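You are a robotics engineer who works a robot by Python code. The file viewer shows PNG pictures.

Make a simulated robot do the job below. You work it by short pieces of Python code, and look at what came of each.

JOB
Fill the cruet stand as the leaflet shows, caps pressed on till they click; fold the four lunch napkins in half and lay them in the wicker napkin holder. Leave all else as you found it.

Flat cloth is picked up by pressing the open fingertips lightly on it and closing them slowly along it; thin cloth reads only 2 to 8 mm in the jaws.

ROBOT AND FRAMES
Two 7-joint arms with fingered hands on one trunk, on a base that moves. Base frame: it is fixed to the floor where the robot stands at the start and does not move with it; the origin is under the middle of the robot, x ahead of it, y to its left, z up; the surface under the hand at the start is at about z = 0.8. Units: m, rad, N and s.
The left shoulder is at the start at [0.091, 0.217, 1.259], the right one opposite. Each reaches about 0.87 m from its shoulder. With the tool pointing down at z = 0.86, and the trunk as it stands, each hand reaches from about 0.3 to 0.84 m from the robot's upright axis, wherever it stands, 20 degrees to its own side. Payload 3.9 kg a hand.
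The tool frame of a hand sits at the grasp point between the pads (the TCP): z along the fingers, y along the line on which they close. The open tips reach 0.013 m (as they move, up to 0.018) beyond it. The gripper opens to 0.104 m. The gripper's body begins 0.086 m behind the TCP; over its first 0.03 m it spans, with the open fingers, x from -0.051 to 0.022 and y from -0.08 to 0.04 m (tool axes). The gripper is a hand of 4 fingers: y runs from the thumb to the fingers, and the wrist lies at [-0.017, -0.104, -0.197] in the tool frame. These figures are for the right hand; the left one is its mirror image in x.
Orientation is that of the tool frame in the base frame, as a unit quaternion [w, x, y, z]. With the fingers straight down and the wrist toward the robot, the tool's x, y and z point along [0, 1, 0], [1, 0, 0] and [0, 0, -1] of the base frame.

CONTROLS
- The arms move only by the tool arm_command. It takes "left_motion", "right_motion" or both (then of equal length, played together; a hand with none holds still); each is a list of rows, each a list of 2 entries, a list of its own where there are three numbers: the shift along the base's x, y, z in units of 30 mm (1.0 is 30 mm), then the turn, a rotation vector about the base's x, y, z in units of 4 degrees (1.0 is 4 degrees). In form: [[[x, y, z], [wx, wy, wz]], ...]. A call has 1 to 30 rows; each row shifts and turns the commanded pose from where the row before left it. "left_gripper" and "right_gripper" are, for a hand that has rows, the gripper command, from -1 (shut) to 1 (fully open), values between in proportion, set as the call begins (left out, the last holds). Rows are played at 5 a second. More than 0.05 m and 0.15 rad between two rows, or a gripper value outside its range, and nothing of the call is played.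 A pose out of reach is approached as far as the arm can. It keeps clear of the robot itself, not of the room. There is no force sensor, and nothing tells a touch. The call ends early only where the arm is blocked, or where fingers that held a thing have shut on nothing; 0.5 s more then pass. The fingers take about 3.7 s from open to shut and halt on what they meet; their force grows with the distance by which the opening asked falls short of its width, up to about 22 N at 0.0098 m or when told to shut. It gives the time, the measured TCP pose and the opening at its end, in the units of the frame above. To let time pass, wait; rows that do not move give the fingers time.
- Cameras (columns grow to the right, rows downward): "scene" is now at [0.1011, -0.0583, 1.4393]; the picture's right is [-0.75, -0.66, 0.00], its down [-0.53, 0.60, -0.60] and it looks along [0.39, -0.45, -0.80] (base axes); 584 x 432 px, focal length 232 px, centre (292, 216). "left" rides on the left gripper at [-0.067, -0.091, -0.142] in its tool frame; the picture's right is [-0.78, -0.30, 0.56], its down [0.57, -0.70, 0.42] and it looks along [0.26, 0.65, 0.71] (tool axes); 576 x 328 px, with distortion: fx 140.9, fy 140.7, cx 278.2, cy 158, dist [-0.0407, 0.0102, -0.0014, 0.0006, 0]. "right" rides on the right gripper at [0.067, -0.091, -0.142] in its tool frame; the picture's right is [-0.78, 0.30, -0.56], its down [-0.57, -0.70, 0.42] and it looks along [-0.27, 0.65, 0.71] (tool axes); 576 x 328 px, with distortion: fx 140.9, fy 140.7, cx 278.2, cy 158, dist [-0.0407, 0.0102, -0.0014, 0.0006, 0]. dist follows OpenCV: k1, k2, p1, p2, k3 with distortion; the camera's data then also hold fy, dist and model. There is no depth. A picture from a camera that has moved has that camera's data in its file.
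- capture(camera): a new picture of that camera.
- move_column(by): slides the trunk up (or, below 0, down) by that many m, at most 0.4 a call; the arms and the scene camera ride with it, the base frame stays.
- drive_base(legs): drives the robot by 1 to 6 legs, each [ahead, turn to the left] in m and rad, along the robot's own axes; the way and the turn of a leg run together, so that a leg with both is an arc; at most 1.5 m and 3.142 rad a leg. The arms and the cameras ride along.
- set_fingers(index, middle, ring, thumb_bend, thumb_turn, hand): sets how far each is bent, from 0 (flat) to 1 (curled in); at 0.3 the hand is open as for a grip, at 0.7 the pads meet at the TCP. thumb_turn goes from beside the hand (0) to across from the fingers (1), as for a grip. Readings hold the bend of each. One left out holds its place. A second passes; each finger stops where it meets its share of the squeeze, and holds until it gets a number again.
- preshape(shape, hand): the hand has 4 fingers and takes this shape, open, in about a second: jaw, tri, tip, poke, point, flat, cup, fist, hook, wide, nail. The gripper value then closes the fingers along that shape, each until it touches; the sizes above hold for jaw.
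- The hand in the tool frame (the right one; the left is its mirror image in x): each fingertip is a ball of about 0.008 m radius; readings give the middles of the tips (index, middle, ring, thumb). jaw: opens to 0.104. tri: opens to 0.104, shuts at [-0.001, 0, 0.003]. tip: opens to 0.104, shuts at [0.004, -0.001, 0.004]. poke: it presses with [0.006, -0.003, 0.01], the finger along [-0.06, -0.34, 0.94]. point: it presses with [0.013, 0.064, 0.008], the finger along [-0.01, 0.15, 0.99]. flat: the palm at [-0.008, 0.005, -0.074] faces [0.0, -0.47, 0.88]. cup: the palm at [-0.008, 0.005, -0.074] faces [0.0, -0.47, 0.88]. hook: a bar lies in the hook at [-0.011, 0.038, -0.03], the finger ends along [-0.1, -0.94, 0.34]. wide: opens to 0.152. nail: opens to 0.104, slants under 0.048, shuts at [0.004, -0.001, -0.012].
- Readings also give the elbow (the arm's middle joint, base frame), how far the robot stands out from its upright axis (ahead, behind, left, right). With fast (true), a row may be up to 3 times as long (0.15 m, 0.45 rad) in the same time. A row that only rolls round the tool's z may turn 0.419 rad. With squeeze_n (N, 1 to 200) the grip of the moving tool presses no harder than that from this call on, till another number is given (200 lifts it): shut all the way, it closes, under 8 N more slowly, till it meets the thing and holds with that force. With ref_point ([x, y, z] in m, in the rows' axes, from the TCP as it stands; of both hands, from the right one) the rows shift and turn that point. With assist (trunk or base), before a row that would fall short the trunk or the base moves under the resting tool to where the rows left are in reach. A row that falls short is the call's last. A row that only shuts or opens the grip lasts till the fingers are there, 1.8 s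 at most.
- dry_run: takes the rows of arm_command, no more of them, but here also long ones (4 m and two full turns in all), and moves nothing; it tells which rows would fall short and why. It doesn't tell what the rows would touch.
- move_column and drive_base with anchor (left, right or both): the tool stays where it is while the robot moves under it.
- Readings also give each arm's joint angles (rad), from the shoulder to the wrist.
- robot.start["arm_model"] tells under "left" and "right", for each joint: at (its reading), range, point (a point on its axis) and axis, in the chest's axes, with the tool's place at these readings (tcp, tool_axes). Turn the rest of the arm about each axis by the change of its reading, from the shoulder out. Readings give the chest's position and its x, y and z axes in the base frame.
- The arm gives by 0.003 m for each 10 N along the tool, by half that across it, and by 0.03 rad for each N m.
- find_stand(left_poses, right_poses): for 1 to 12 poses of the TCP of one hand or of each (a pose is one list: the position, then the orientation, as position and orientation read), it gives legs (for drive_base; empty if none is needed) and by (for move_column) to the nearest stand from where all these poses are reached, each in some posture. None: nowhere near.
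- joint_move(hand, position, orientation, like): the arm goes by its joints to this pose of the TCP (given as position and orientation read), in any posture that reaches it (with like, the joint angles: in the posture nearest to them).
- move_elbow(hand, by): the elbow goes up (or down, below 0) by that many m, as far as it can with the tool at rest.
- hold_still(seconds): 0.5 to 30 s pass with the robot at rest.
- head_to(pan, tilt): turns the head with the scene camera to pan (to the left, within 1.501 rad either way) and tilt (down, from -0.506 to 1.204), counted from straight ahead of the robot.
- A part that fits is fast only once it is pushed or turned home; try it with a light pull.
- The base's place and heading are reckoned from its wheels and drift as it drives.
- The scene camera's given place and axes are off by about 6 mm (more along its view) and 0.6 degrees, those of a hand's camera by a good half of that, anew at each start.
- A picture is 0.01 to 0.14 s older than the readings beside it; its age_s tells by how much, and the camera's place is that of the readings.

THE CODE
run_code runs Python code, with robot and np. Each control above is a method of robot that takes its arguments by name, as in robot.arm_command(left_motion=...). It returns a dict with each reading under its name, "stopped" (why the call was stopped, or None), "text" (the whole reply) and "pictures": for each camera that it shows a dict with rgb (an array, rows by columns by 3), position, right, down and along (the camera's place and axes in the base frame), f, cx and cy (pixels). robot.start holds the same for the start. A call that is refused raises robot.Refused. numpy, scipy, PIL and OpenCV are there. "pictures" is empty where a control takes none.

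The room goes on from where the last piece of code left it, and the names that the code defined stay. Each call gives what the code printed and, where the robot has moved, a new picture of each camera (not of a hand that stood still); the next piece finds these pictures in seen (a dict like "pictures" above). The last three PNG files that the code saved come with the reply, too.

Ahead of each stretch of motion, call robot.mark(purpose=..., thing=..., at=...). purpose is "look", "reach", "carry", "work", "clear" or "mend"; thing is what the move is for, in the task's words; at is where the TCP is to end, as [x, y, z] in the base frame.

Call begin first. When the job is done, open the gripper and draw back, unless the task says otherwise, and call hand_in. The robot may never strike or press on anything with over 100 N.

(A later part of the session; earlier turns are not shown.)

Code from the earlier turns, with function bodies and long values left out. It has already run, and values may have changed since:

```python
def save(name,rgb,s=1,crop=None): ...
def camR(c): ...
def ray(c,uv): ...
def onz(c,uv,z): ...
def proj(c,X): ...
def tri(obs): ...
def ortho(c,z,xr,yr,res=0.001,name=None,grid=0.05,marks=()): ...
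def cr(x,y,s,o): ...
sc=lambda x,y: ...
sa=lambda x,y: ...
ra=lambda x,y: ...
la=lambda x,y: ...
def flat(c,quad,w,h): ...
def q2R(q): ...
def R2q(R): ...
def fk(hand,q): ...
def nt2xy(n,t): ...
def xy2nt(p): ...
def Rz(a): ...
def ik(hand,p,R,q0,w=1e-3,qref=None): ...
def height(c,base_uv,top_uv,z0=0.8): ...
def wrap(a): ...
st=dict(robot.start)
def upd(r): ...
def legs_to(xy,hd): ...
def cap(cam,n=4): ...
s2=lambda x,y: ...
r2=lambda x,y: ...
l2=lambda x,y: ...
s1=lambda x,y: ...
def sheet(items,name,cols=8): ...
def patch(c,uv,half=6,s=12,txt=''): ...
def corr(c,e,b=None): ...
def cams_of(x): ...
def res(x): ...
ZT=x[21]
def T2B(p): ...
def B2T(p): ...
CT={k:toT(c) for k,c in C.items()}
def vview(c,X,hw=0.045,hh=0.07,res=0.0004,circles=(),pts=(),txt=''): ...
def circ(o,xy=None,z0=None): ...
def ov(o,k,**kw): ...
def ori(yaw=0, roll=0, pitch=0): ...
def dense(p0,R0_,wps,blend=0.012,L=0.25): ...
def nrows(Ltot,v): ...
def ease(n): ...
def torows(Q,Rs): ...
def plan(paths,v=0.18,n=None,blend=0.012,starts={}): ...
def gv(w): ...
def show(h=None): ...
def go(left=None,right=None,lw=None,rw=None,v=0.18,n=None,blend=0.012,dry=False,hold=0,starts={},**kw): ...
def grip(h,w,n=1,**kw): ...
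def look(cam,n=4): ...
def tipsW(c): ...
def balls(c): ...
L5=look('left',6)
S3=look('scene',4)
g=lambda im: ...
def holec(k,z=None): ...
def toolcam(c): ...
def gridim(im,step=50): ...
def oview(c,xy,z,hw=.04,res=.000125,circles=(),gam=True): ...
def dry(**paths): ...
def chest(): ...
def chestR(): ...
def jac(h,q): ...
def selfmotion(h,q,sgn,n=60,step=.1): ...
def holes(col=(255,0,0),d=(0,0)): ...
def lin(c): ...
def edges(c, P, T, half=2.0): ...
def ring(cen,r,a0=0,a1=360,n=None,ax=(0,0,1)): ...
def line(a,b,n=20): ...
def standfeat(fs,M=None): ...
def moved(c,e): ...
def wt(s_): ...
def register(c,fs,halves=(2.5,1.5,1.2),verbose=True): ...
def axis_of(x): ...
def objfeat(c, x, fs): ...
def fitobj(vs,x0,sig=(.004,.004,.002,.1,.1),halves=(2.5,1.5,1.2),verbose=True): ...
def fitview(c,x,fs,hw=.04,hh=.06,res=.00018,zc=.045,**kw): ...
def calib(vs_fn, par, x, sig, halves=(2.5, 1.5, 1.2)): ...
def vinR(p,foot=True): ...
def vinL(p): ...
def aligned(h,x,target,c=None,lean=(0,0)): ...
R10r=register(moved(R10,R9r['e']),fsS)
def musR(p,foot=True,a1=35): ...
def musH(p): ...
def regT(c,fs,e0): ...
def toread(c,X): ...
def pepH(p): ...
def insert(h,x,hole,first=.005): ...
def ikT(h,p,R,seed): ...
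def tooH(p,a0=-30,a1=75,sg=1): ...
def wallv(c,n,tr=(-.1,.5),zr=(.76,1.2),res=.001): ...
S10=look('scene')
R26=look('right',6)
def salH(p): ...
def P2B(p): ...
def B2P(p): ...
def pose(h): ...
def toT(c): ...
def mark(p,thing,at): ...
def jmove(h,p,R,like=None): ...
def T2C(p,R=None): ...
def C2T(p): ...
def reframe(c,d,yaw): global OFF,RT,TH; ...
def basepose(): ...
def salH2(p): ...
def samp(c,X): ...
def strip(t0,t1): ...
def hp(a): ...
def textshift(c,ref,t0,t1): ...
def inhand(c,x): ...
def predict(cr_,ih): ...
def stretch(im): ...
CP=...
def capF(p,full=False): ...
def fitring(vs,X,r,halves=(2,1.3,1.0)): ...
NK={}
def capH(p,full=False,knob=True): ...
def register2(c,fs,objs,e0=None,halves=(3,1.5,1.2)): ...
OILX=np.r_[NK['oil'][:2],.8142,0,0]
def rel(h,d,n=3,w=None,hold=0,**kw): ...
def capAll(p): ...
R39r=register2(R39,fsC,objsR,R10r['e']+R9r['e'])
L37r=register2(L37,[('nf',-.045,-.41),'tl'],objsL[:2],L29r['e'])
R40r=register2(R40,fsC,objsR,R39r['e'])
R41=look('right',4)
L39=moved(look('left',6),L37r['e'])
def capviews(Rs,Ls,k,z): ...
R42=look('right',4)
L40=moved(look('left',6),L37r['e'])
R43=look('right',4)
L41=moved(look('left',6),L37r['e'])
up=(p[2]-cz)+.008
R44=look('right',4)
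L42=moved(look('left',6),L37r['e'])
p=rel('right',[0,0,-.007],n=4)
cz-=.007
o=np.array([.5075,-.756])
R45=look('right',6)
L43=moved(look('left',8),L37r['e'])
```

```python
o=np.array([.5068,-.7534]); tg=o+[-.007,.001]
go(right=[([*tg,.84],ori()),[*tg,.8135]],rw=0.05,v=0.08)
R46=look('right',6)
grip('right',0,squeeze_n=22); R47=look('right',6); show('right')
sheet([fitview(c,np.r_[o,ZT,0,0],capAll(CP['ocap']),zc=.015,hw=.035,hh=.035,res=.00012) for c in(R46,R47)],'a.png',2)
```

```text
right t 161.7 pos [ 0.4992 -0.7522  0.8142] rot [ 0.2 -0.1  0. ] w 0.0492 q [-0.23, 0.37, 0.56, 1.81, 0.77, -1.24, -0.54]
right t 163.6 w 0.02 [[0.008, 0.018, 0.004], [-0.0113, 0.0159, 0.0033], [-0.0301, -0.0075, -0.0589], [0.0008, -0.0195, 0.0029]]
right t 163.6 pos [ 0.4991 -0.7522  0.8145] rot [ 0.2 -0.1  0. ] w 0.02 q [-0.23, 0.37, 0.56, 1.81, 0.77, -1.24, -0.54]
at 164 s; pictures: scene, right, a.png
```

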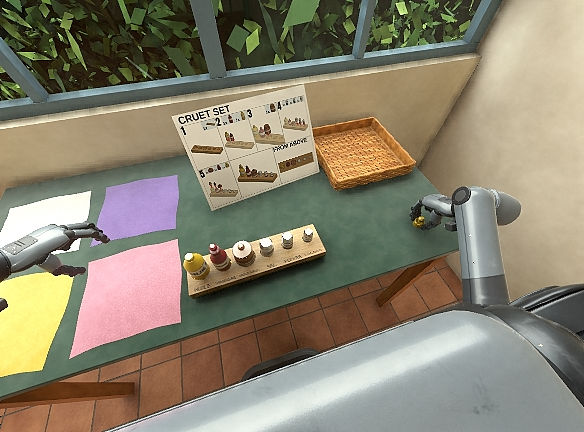

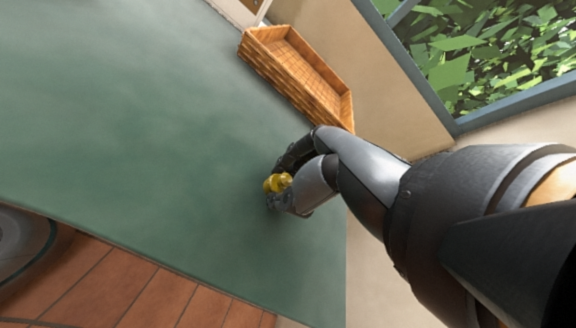

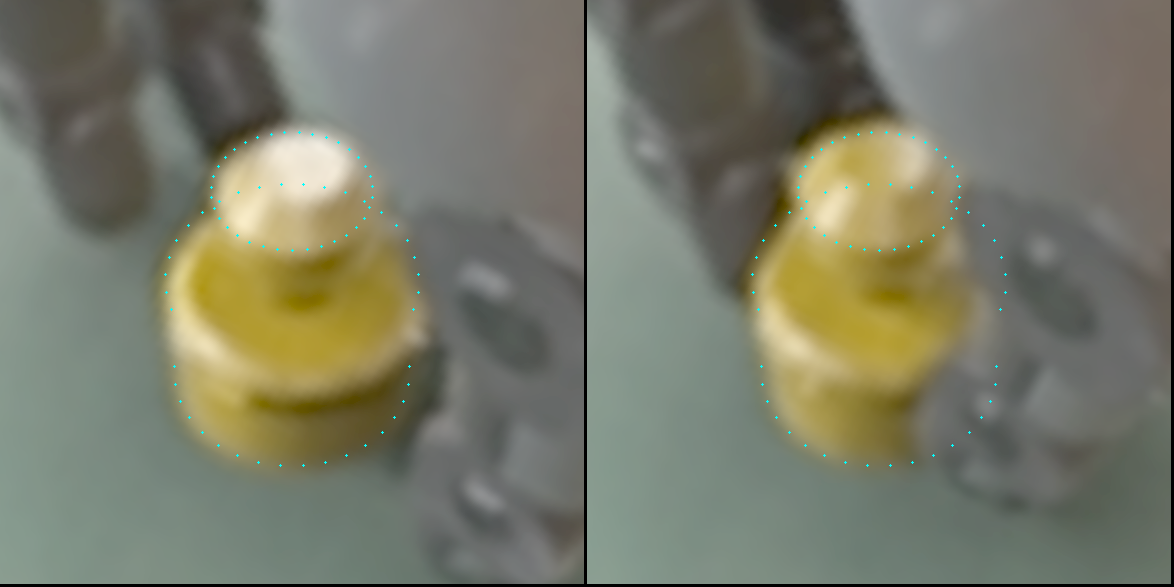

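```python
p,_=pose('right'); pg=p.copy(); tg=NK['oil'][:2]+(p[:2]-o)+[.001,-.0055]
zt=p[2]+(NK['oil'][2]+.0045-ZT)
mark('carry','oil cap',[*tg,zt-.017])
go(right=[([*p[:2],.89],ori()),[.54,-.48,.97],[tg[0],tg[1]-.012,.98],[*tg,zt]],v=0.24,blend=0.01)
print(st['right_fingertips'])
R48=look('right',6); L44=look('left',10)
R48r=register2(R48,[('nf',-.045,-.41),('tl',.508,.597),'tr'],[(OILX,[('sil',.035,.0245,.06,.0245,-1)])],R39r['e']); print([textshift(R48r,R10r,a_,b_) for a_,b_ in((-.05,-.1),(-.1,-.225),(-.235,-.285))])
L44r=moved(L44,L37r['e'])
xo0=predict(R48r,inhand(R47,np.r_[o,ZT,0,0])); print(xo0.round(4),NK['oil'])
nk=[(*NK['oil'][:2],NK['oil'][2]-.011,.0107,(255,0,0)),(*NK['oil'][:2],.89,.024,(255,0,0))]
xo1=np.r_[NK['oil'][:2],xo0[2],0,0]
sheet([fitview(c,xo1,capAll(CP['ocap']),zc=.003,hw=.035,hh=.045,res=.00012,circles=nk) for c in(R48r,L44r)],'a.png',2)
```

```text
right t 168.3 pos [ 0.5519 -0.0756  0.9411] rot [-0.2 -0.   0. ] w 0.0184 q [0.72, 0.14, -1.24, 1.89, 0.08, -1.81, 1.42]
[[0.008, 0.018, 0.004], [-0.0111, 0.0148, 0.0033], [-0.03, -0.0035, -0.0641], [0.0008, -0.0195, 0.0029]]
reg [-0.0017  0.0022  0.0004 -0.0001 -0.001   0.0034] 45 0.12
[(array([ 0.0002, -0.0025]), np.float64(0.96)), (array([ 0.0001, -0.0024]), np.float64(0.91)), (array([ 0.0005, -0.0018]), np.float64(0.86))]
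[ 5.583e-01 -7.440e-02  9.279e-01  9.000e-04  6.100e-03] [ 0.55846581 -0.07231941  0.92373136  0.00943832]
at 168 s; pictures: scene, right, a.png
```

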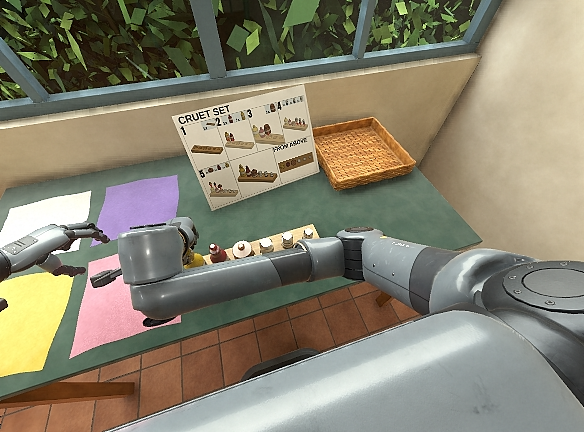

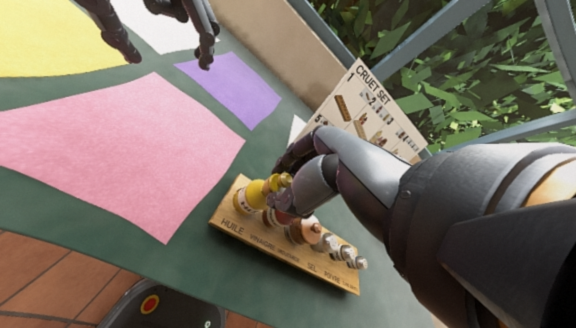

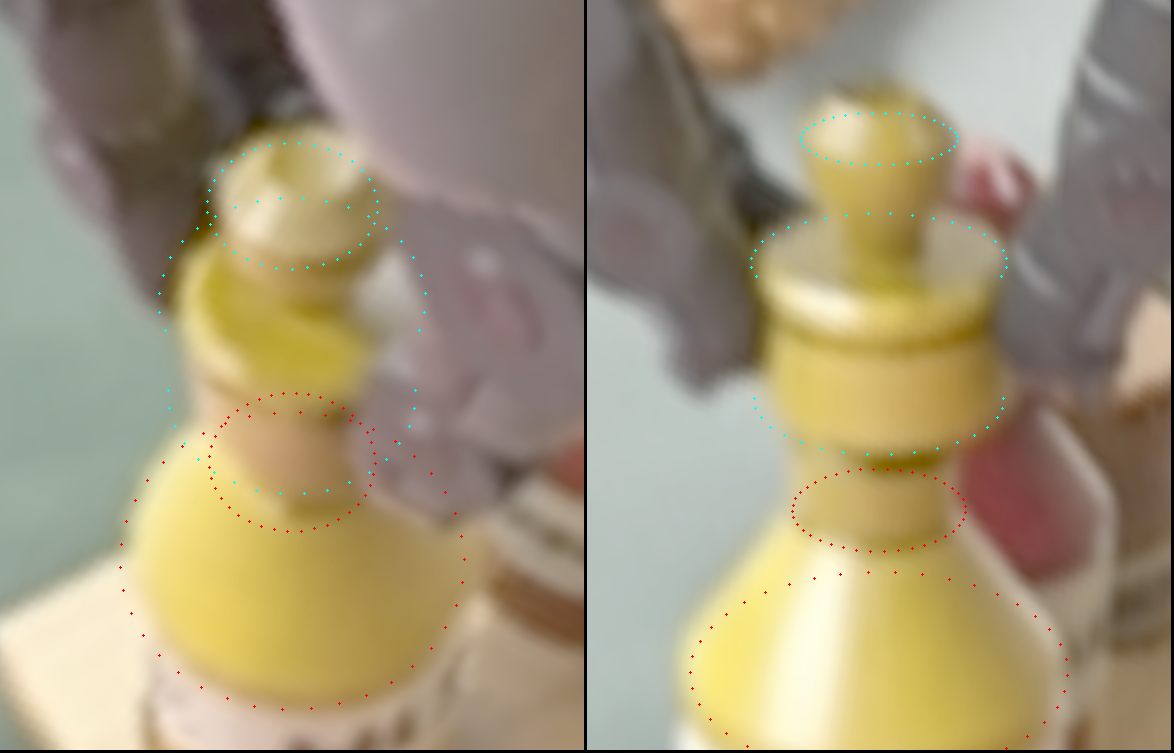

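```python
xx=np.r_[NK['oil'][0]-.0011,NK['oil'][1]-.0007,.9278,np.radians(1.2),np.radians(1.8)]
p1,R1=aligned('right',xx,[*NK['oil'][:2],.9258],R48r)
mark('work','oil cap',[*p1[:2],p1[2]-.014])
go(right=[(p1,R1),p1+[0,0,-.008]],n=7,blend=0)
cz=p1[2]-.008; print('held up',round(pose('right')[0][2]-cz,4),st['right_fingertips'])
R49=look('right',4); L45=moved(look('left',6),L37r['e'])
capviews([R48,R49],[L44r,L45],'oil',.925)
```

```text
right t 169.9 pos [ 0.5535 -0.076   0.9323] rot [ 1.5 -1.1 -0.1] w 0.0196 q [0.7, 0.16, -1.25, 1.89, 0.04, -1.76, 1.44]
held up 0.0014 [[0.0076, 0.0171, 0.0037], [-0.0111, 0.0148, 0.0033], [-0.03, -0.0035, -0.0641], [0.0008, -0.0195, 0.0029]]
at 170 s; pictures: scene, right, a.png
```

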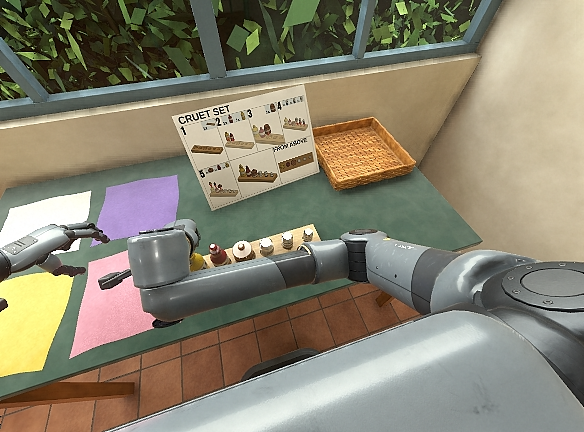

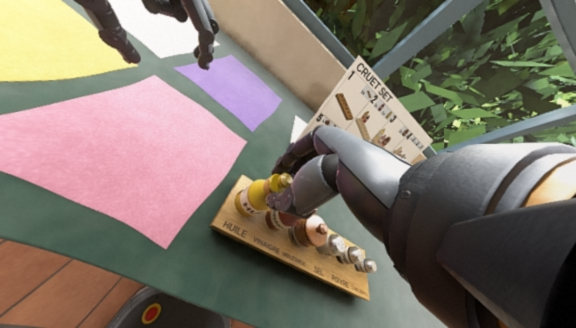

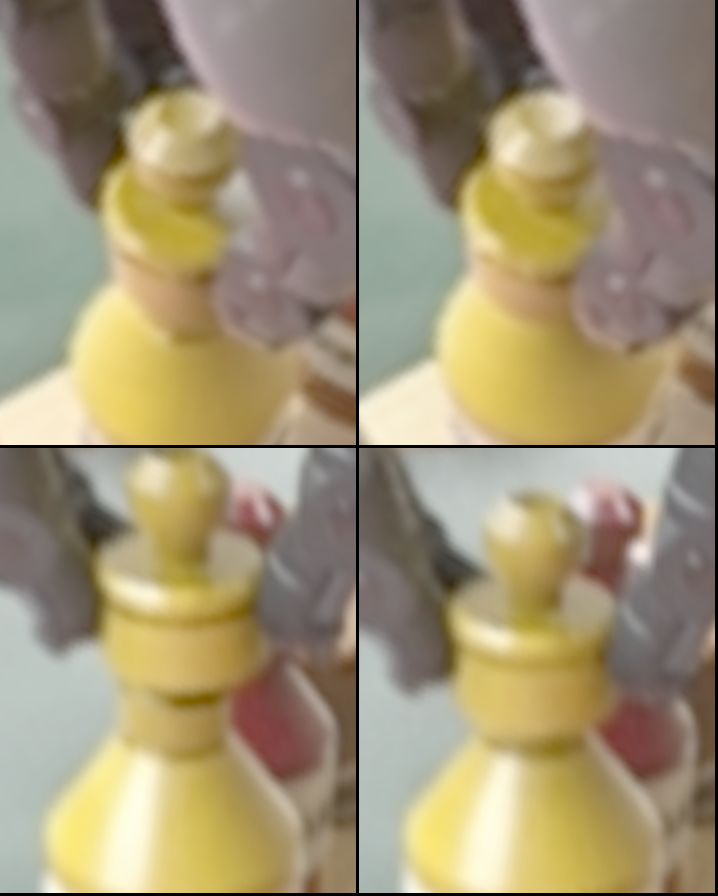

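```python
p=rel('right',[0,0,-.009],n=5,hold=1); cz-=.009; print(p.round(4),'held up',round(p[2]-cz,4),st['right_fingertips'])
R50=look('right',4); L46=moved(look('left',6),L37r['e'])
capviews([R49,R50],[L45,L46],'oil',.92)
```

```text
[ 0.5536 -0.0758  0.925 ] held up 0.0031 [[0.0076, 0.0171, 0.0037], [-0.0103, 0.0148, 0.0027], [-0.03, -0.0035, -0.0641], [0.0008, -0.0195, 0.0029]]
at 172 s; pictures: scene, right, a.png
```

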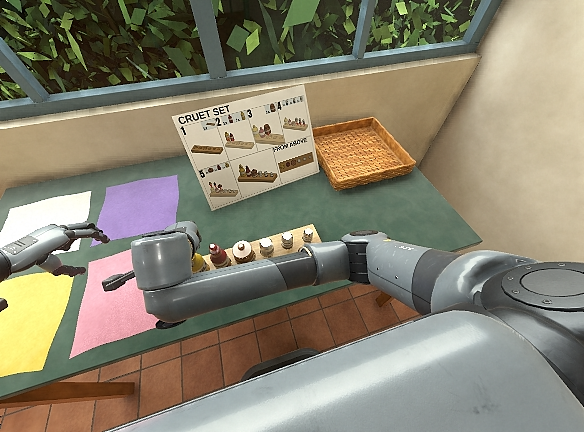

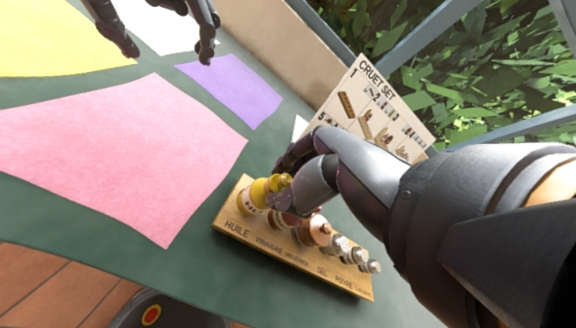

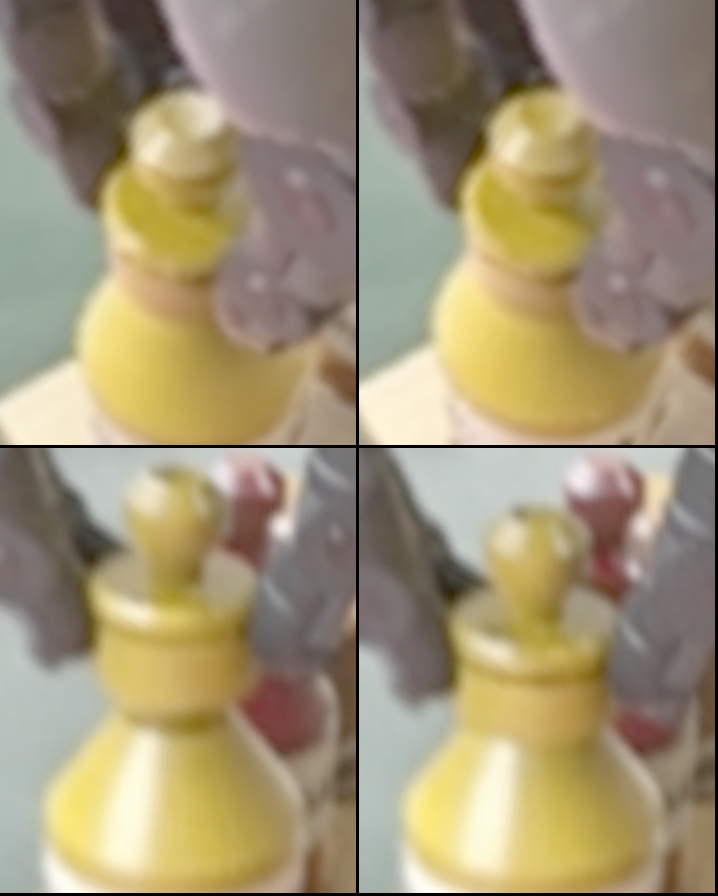

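```python
p=rel('right',[0,0,-.0035],n=3,hold=1); cz-=.0035; print(p.round(4),'held up',round(p[2]-cz,4))
R51=look('right',4); L47=moved(look('left',6),L37r['e'])
up=(p[2]-cz)+.008
p=rel('right',[0,0,up],n=5); cz+=up; print(p.round(4),'held up',round(p[2]-cz,4),st['right_fingertips'])
R52=look('right',4); L48=moved(look('left',6),L37r['e'])
sheet([g(vview(c,[*NK['oil'][:2],.885],hw=.04,hh=.07,res=.0002,circles=holec('oil'))) for c in(L46,L47,L48)],'b.png',3)
```

```text
[ 0.5535 -0.0756  0.9245] held up 0.0061
[ 0.5531 -0.0757  0.9332] held up 0.0007 [[0.0076, 0.0171, 0.0037], [-0.0103, 0.0148, 0.0027], [-0.03, -0.0035, -0.0641], [0.0008, -0.0195, 0.0029]]
at 174 s; pictures: scene, right, b.png
```

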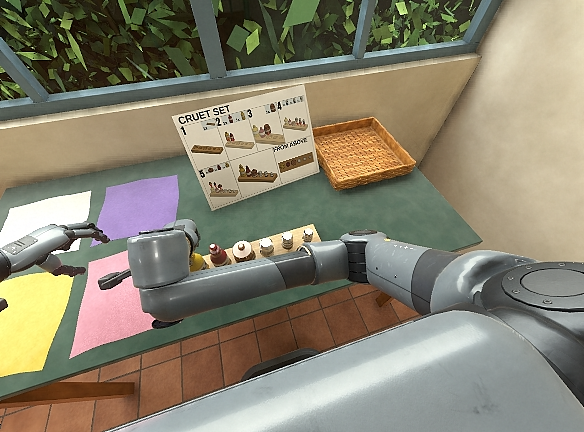

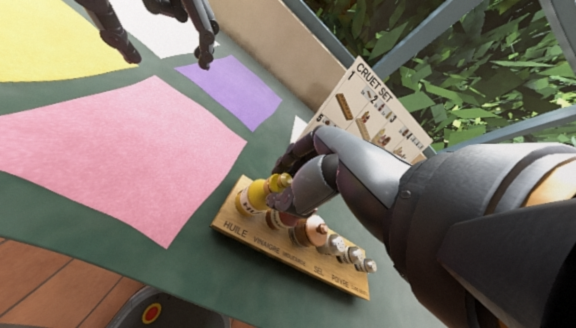

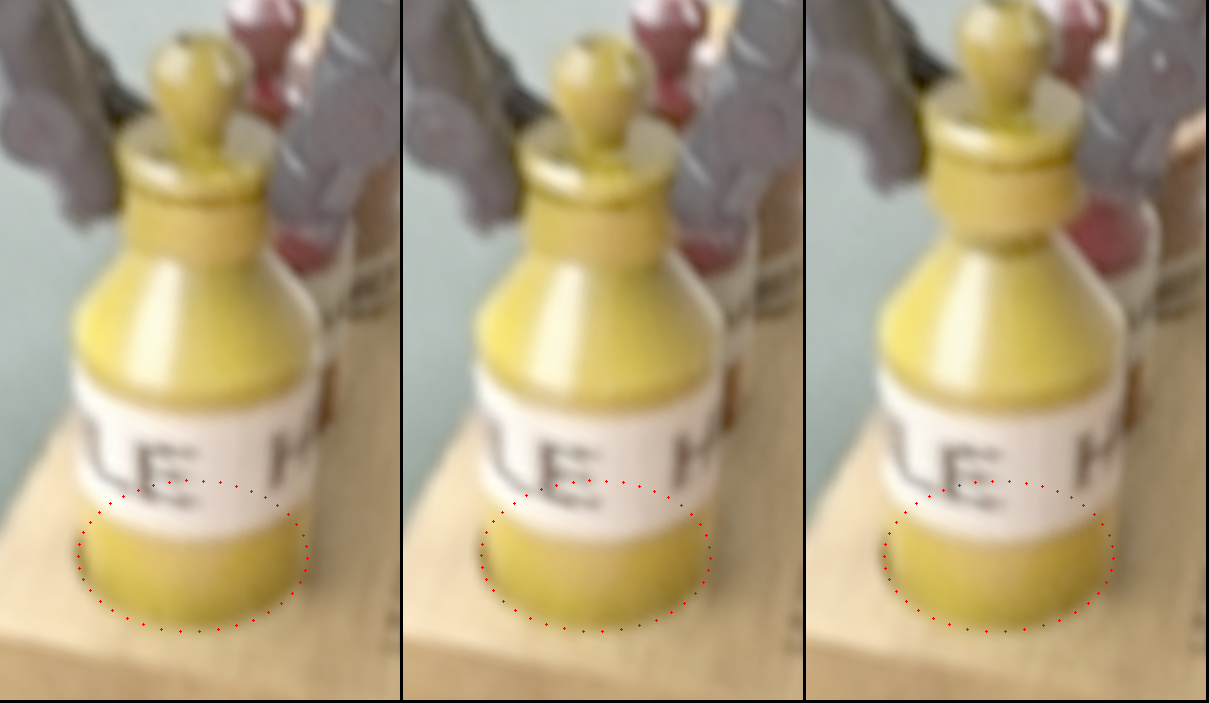

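```python
e48=R48r['e']+[0,.0024,0,0,0,0]
xo2=np.r_[NK['oil'][:2],.9105,0,0]
sheet([fitview(moved(R51,e48),xo2,capAll(CP['ocap']),zc=.0,hw=.035,hh=.05,res=.00012,circles=nk[1:]),fitview(L47,xo2,capAll(CP['ocap']),zc=.0,hw=.035,hh=.05,res=.00012,circles=nk[1:])],'a.png',2)
xo2=np.r_[NK['vin'][:2],.9015,0,0]
sheet([fitview(moved(R43,R40r['e']),xo2,capAll(CP['vcap']),zc=.0,hw=.035,hh=.05,res=.00012,circles=[(*NK['vin'][:2],.886,.0205,(255,0,0))]),fitview(L41,xo2,capAll(CP['vcap']),zc=.0,hw=.035,hh=.05,res=.00012,circles=[(*NK['vin'][:2],.886,.0205,(255,0,0))])],'b.png',2)
```

```text
at 174 s; pictures: a.png, b.png
```

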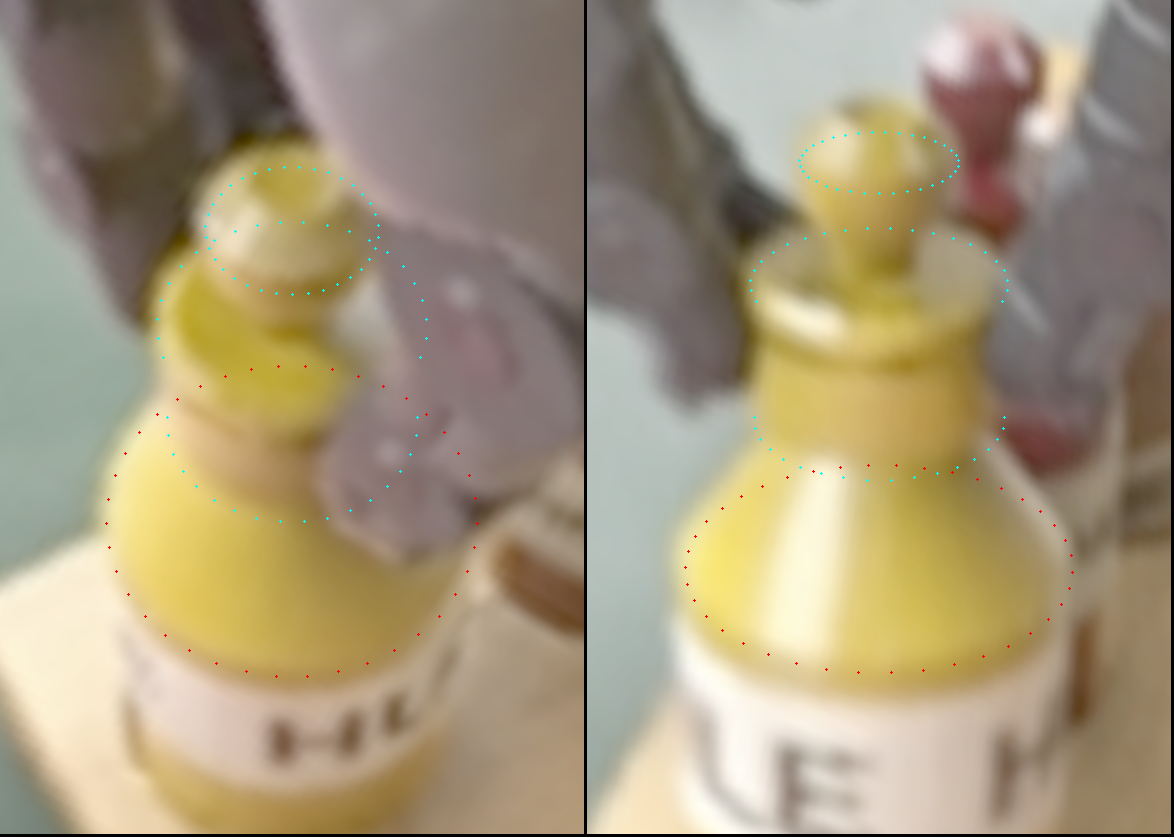

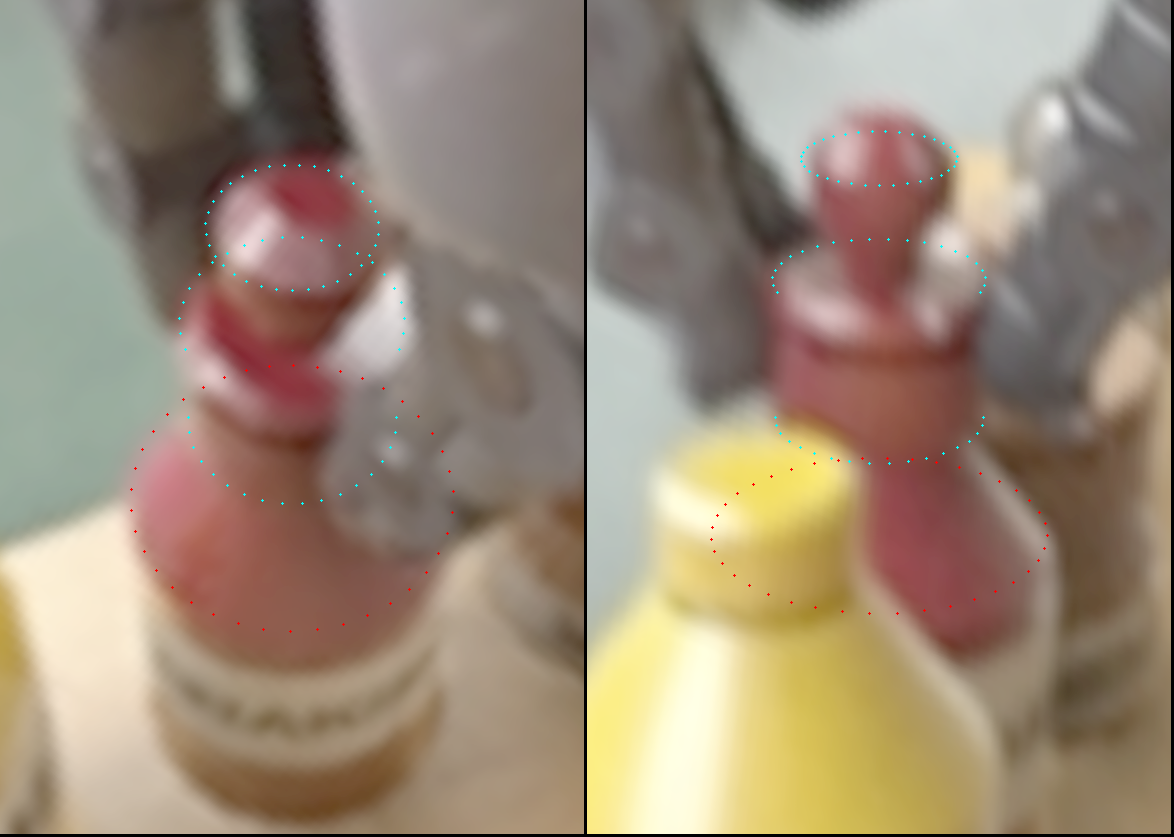

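```python
mark('mend','oil cap',[*p[:2],.924])
p=rel('right',[0,0,.008],n=3); cz+=.008
p=rel('right',[0,0,-.016],n=7); cz-=.016; print(p.round(4),'held up',round(p[2]-cz,4))
if p[2]-cz<.003:
    p=rel('right',[0,0,-.010],n=5,hold=2); cz-=.010; print(p.round(4),'held up',round(p[2]-cz,4),st['right_fingertips'])
R53=look('right',4); L49=moved(look('left',6),L37r['e'])
capviews([R51,R53],[L47,L49],'oil',.92)
```

```text
[ 0.5536 -0.076   0.9258] held up 0.0013
[ 0.5534 -0.0758  0.9231] held up 0.0086 [[0.0078, 0.0186, 0.0038], [-0.0103, 0.0148, 0.0027], [-0.03, -0.0035, -0.0641], [-0.0002, -0.0185, 0.0026]]
at 178 s; pictures: scene, right, a.png
```

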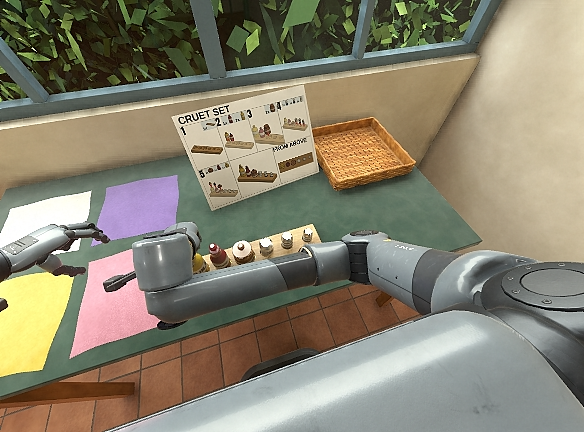

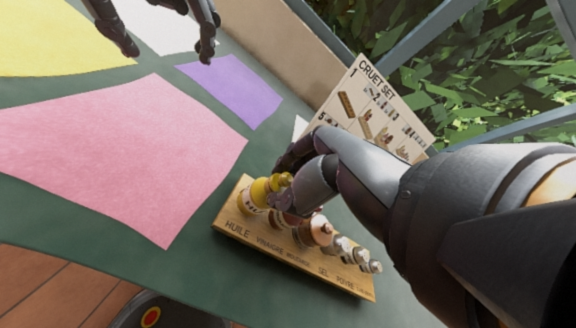

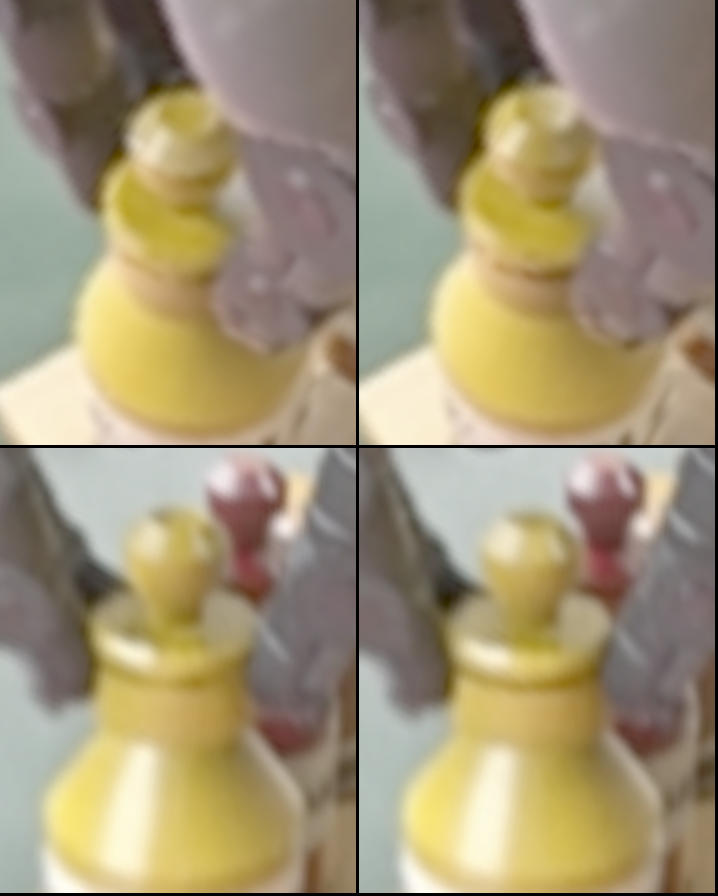

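```python
mark('work','oil cap',[*p[:2],.931])
up=(p[2]-cz)+.0075
p=rel('right',[0,0,up],n=5); cz+=up; print(p.round(4),'held up',round(p[2]-cz,4),st['right_fingertips'])
R54=look('right',4); L50=moved(look('left',6),L37r['e'])
sheet([g(vview(c,[*NK['oil'][:2],.885],hw=.04,hh=.07,res=.0002,circles=holec('oil'))) for c in(L49,L50)],'b.png',2)
```

```text
[ 0.5534 -0.0756  0.9304] held up -0.0002 [[0.0078, 0.0186, 0.0038], [-0.0111, 0.0158, 0.0036], [-0.03, -0.0035, -0.0641], [-0.0001, -0.0189, 0.0028]]
at 179 s; pictures: scene, right, b.png
```

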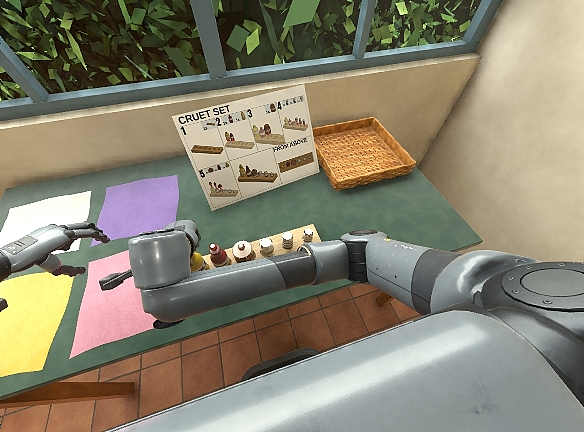

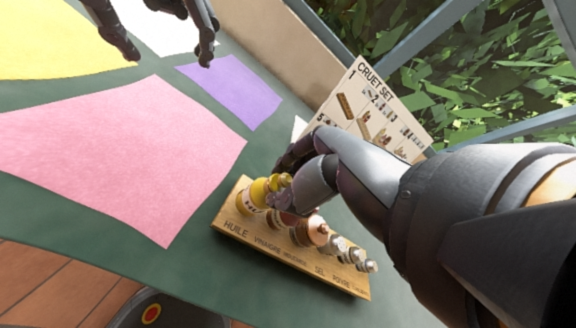

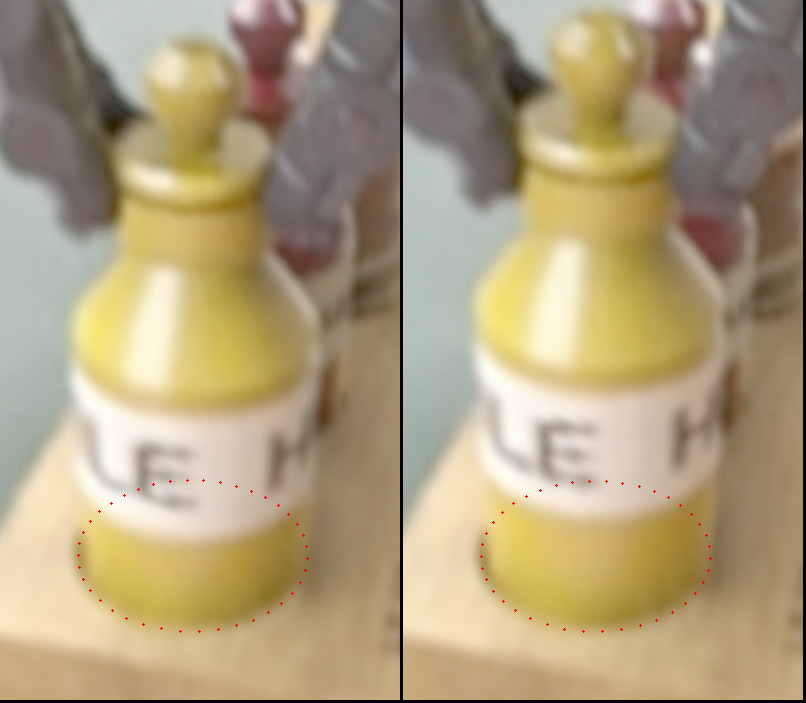

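```python
p=rel('right',[0,0,-.0068],n=4); cz-=.0068; print(p.round(4),'held up',round(p[2]-cz,4))
mark('clear','oil cap',[.576,.027,.97])
grip('right',0.056)
for nm,c,uv in(('right leg foot',CT['S2'],s2(1022,1035)),('left leg foot',CT['S1'],(238,235)),('left leg top',CT['S1'],(195,178)),('other',CT['S1'],(140,198))):
    print(nm,onz(c,uv,0).round(3),onz(c,uv,.7).round(3))
ortho(CT['S1'],ZT+.001,(0.40,1.10),(-0.08,0.62),0.0007,'a.png',0.05);
S13=S10
sheet([ortho(c,z,(0.68,1.12),(-0.95,-0.48),0.0007,grid=.05) for c,z in((S10,.85),(R26,.85),(S10,.81),(R26,.81))],'b.png',2)
```

```text
[ 0.553  -0.0754  0.9241] held up 0.0003
right t 181.8 w 0.0552 [[0.0094, 0.0365, 0.0037], [-0.0112, 0.0361, 0.0041], [-0.0297, -0.007, -0.0542], [-0.0003, -0.0376, 0.003]]
right leg foot [ 0.439 -0.853  0.   ] [ 0.342 -0.546  0.7  ]
left leg foot [0.473 0.527 0.   ] [0.292 0.285 0.7  ]
left leg top [0.774 1.001 0.   ] [0.445 0.525 0.7  ]
other [0.505 1.284 0.   ] [0.308 0.669 0.7  ]
at 182 s; pictures: scene, right, a.png, b.png
```

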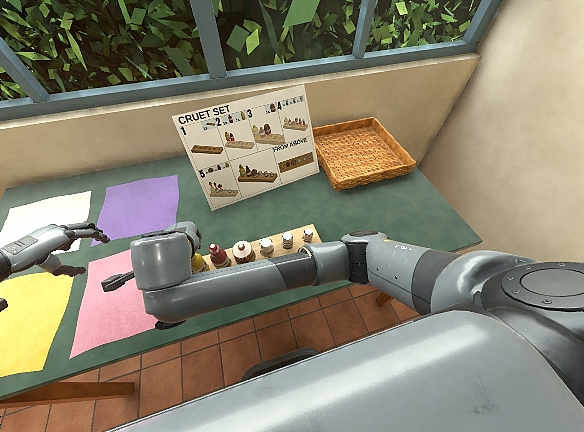

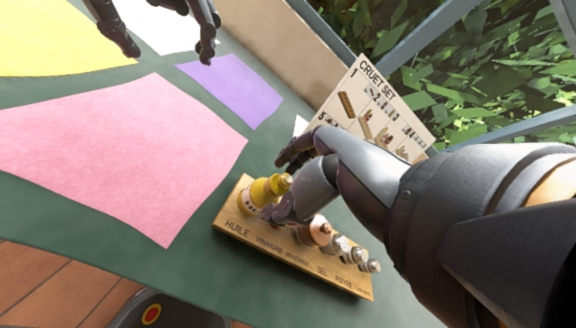

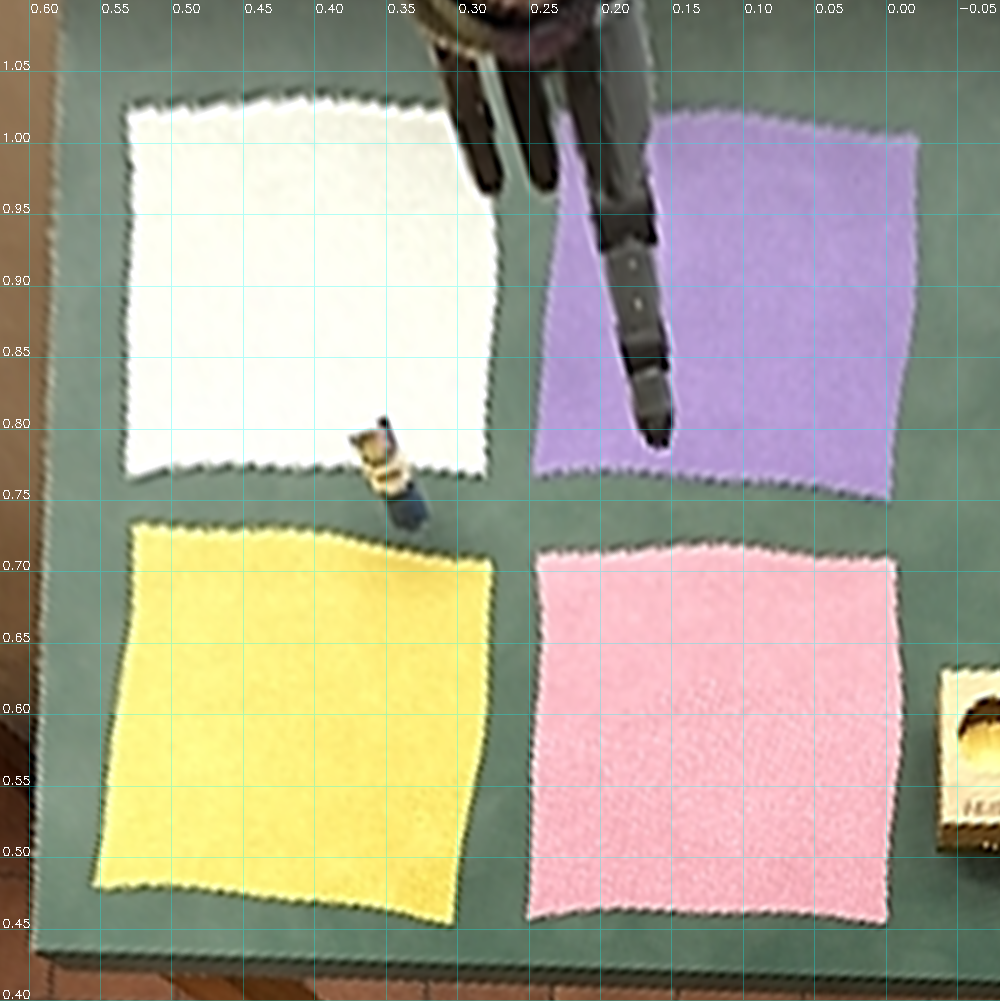

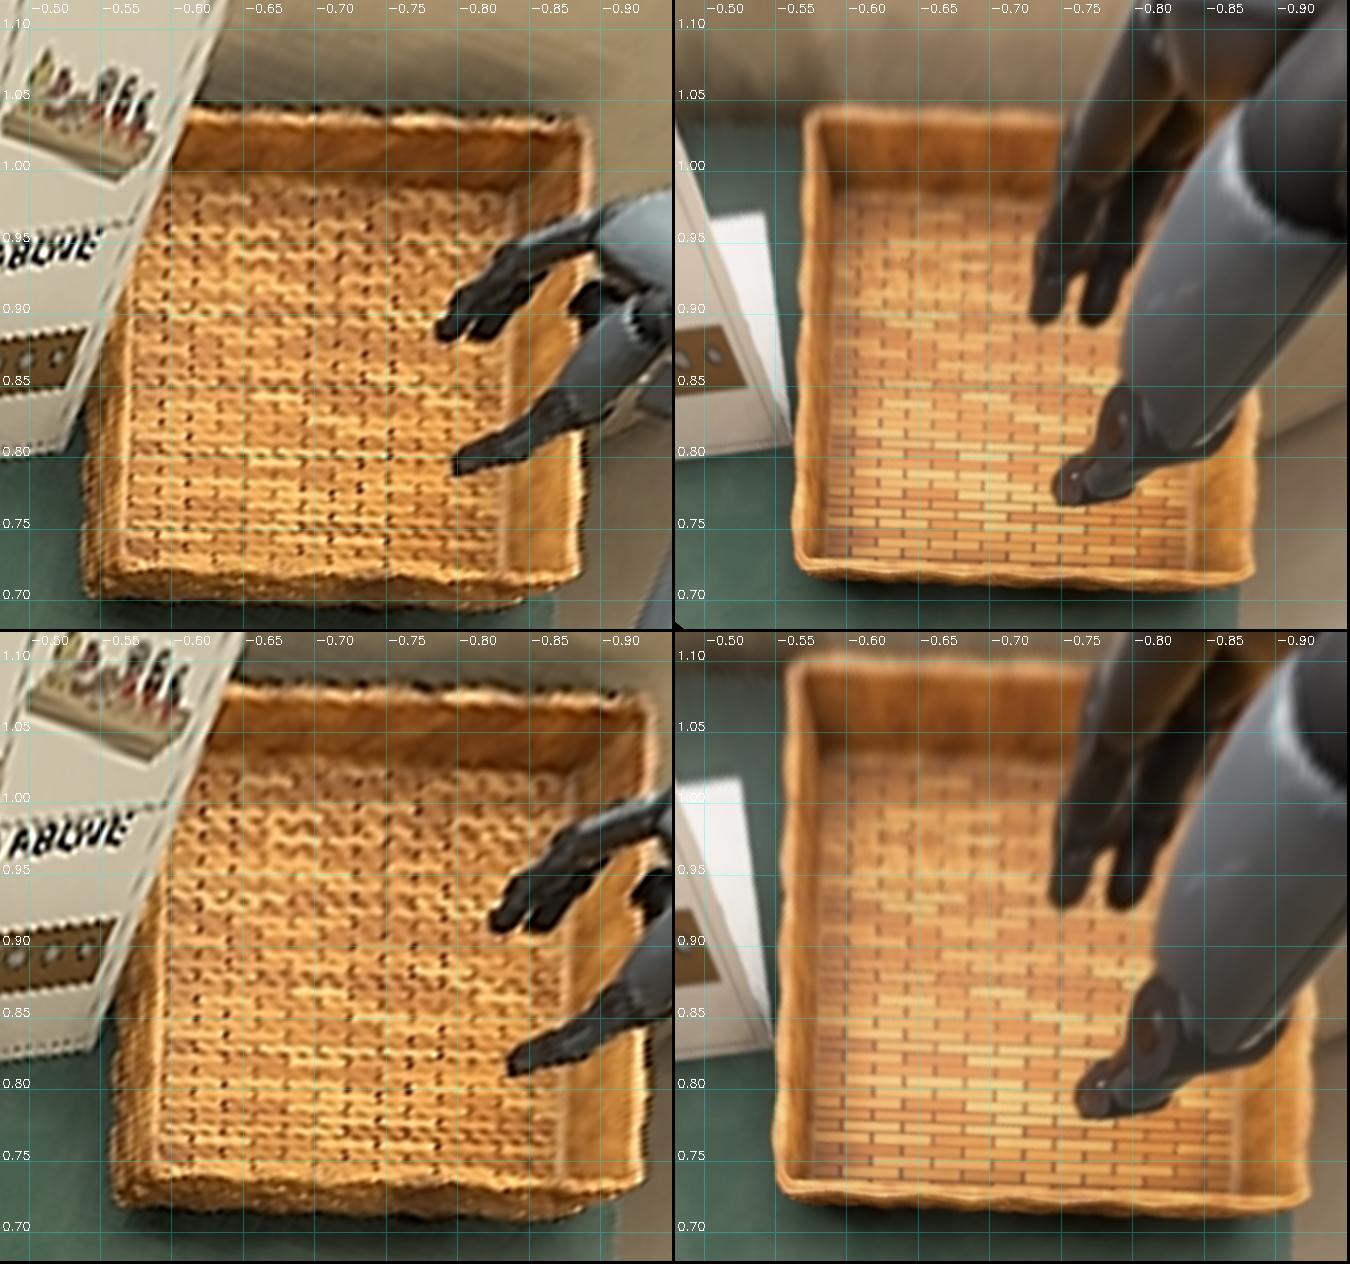

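```python
NAP=dict(pink=[(0.454,-0.001),(0.4568,0.2505),(0.7129,0.2444),(0.7093,-0.0072)],yellow=[(0.452,0.303),(0.479,0.555),(0.733,0.527),(0.708,0.275)],
 purple=[(0.750,-0.003),(0.769,0.248),(1.023,0.230),(1.006,-0.022)],white=[(0.766,0.279),(0.765,0.532),(1.026,0.532),(1.024,0.281)])  # NR NL FL FR
def pinchpts(k,half=.096):
    c=np.array(NAP[k]); r_=(c[0]+c[3])/2; l_=(c[1]+c[2])/2; m_=(r_+l_)/2; d=(l_-r_)/np.linalg.norm(l_-r_); f_=np.array([d[1],-d[0]])
    return m_+half*d-.006*f_, m_-half*d-.006*f_, np.degrees(np.arctan2(f_[1],f_[0]))
for half in(.096,.088,.08,.07):
    pl,pr,yw=pinchpts('pink',half); p=pose('right')[0]
    dry(left=[([*pl,.93],ori(yw)),[*pl,.90],[*pl,.81],[*pl,1.0]],right=[([*p[:2],.965],ori(yw)),[*pr,.95],[*pr,.81],[*pr,1.0]])
print(pinchpts('pink'))
```

```text
DRY every row is in reach
left 
DRY every row is in reach
left 
DRY every row is in reach
left 
DRY every row is in reach
left 
(array([0.57847162, 0.21774355]), array([0.57602936, 0.02575909]), np.float64(-0.7288276893532469))
at 182 s; pictures: scene
```

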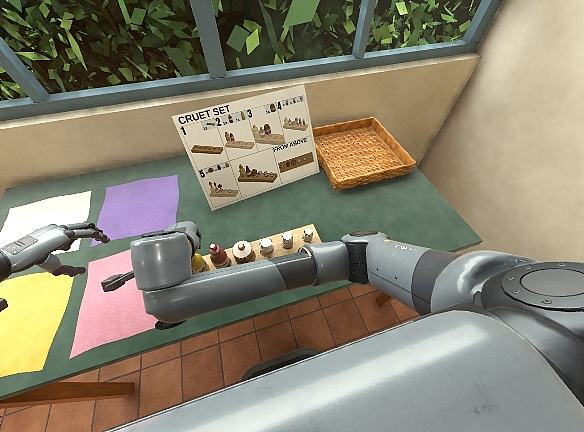

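```python
S14=look('scene'); p,R=pose('right'); cpos=p+R@[.067,-.091,-.142]
a=g(vview(S14,cpos,hw=.09,hh=.07,res=.0003,pts=[cpos+R@[dx,0,0] for dx in(0,.02,.04)]))
Lc=look('left',6); b=g(vview(moved(Lc,L37r['e']),cpos,hw=.09,hh=.07,res=.0003,pts=[cpos+R@[dx,0,0] for dx in(0,.02,.04)]))
p_,R_=L5['tool']; cl_=p_+R_@[-.067,-.091,-.142]; c=g(vview(S3,cl_,hw=.09,hh=.07,res=.0003,pts=[cl_+R_@[-dx,0,0] for dx in(0,.02,.04)]))
sheet([a,c],'a.png',2)
```

```text
at 182 s; pictures: a.png
```

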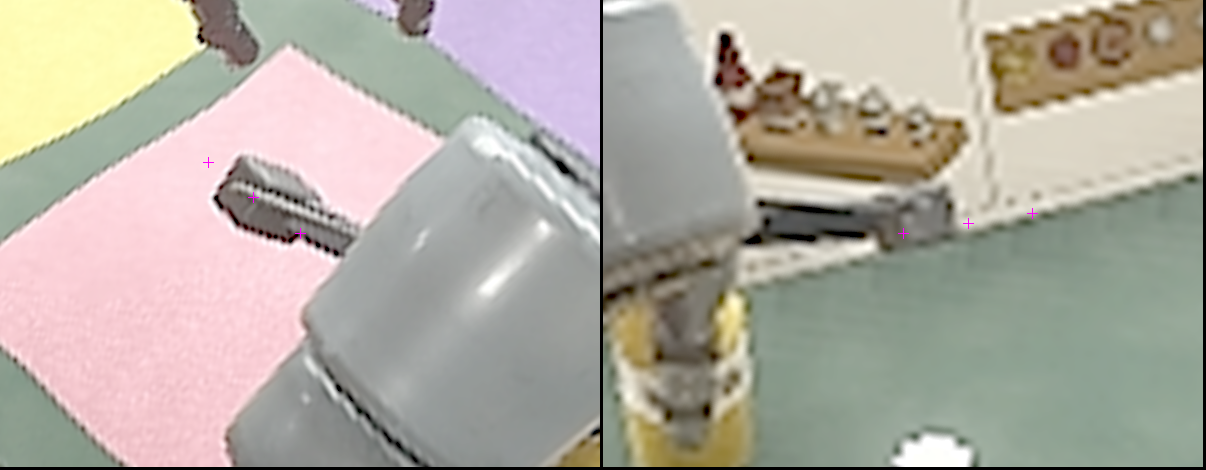

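```python
pl,pr,yw=pinchpts('pink',.098); p=pose('right')[0]
mark('reach','pink napkin',[*pr,.812])
go(left=[([*pl,.93],ori(yw)),[*pl,.865]],right=[([*p[:2],.965],ori(yw)),[*pr,.96],[*pr,.865]],lw=.055,rw=.055,v=0.16,blend=.012)
def both():
    return look('left',6),look('right',4)
La,Ra=both(); Sa=look('scene')
def tipm(c): return [p_[:2] for p_ in tipsW(c)[[0,1,3]]]
sheet([ortho(c,ZT+.001,(0.42,0.76),(-0.04,0.29),0.0005,grid=.05,marks=[c['tool'][0]]) for c in(La,Ra)],'a.png',2)
```

```text
left t 184.3 pos [0.5791 0.2202 0.8643] rot [ 0.1  0.3 -0.5] w 0.0544 q [-0.45, 0.93, 0.07, 2.11, 0.67, -0.92, 0.36]
right t 184.3 pos [0.5763 0.0238 0.8645] rot [ 0.1  0.2 -0.5] w 0.0552 q [1.17, -0.05, -1.58, 1.41, 0.49, -1.47, 1.84]
at 184 s; pictures: scene, right, left, a.png
```

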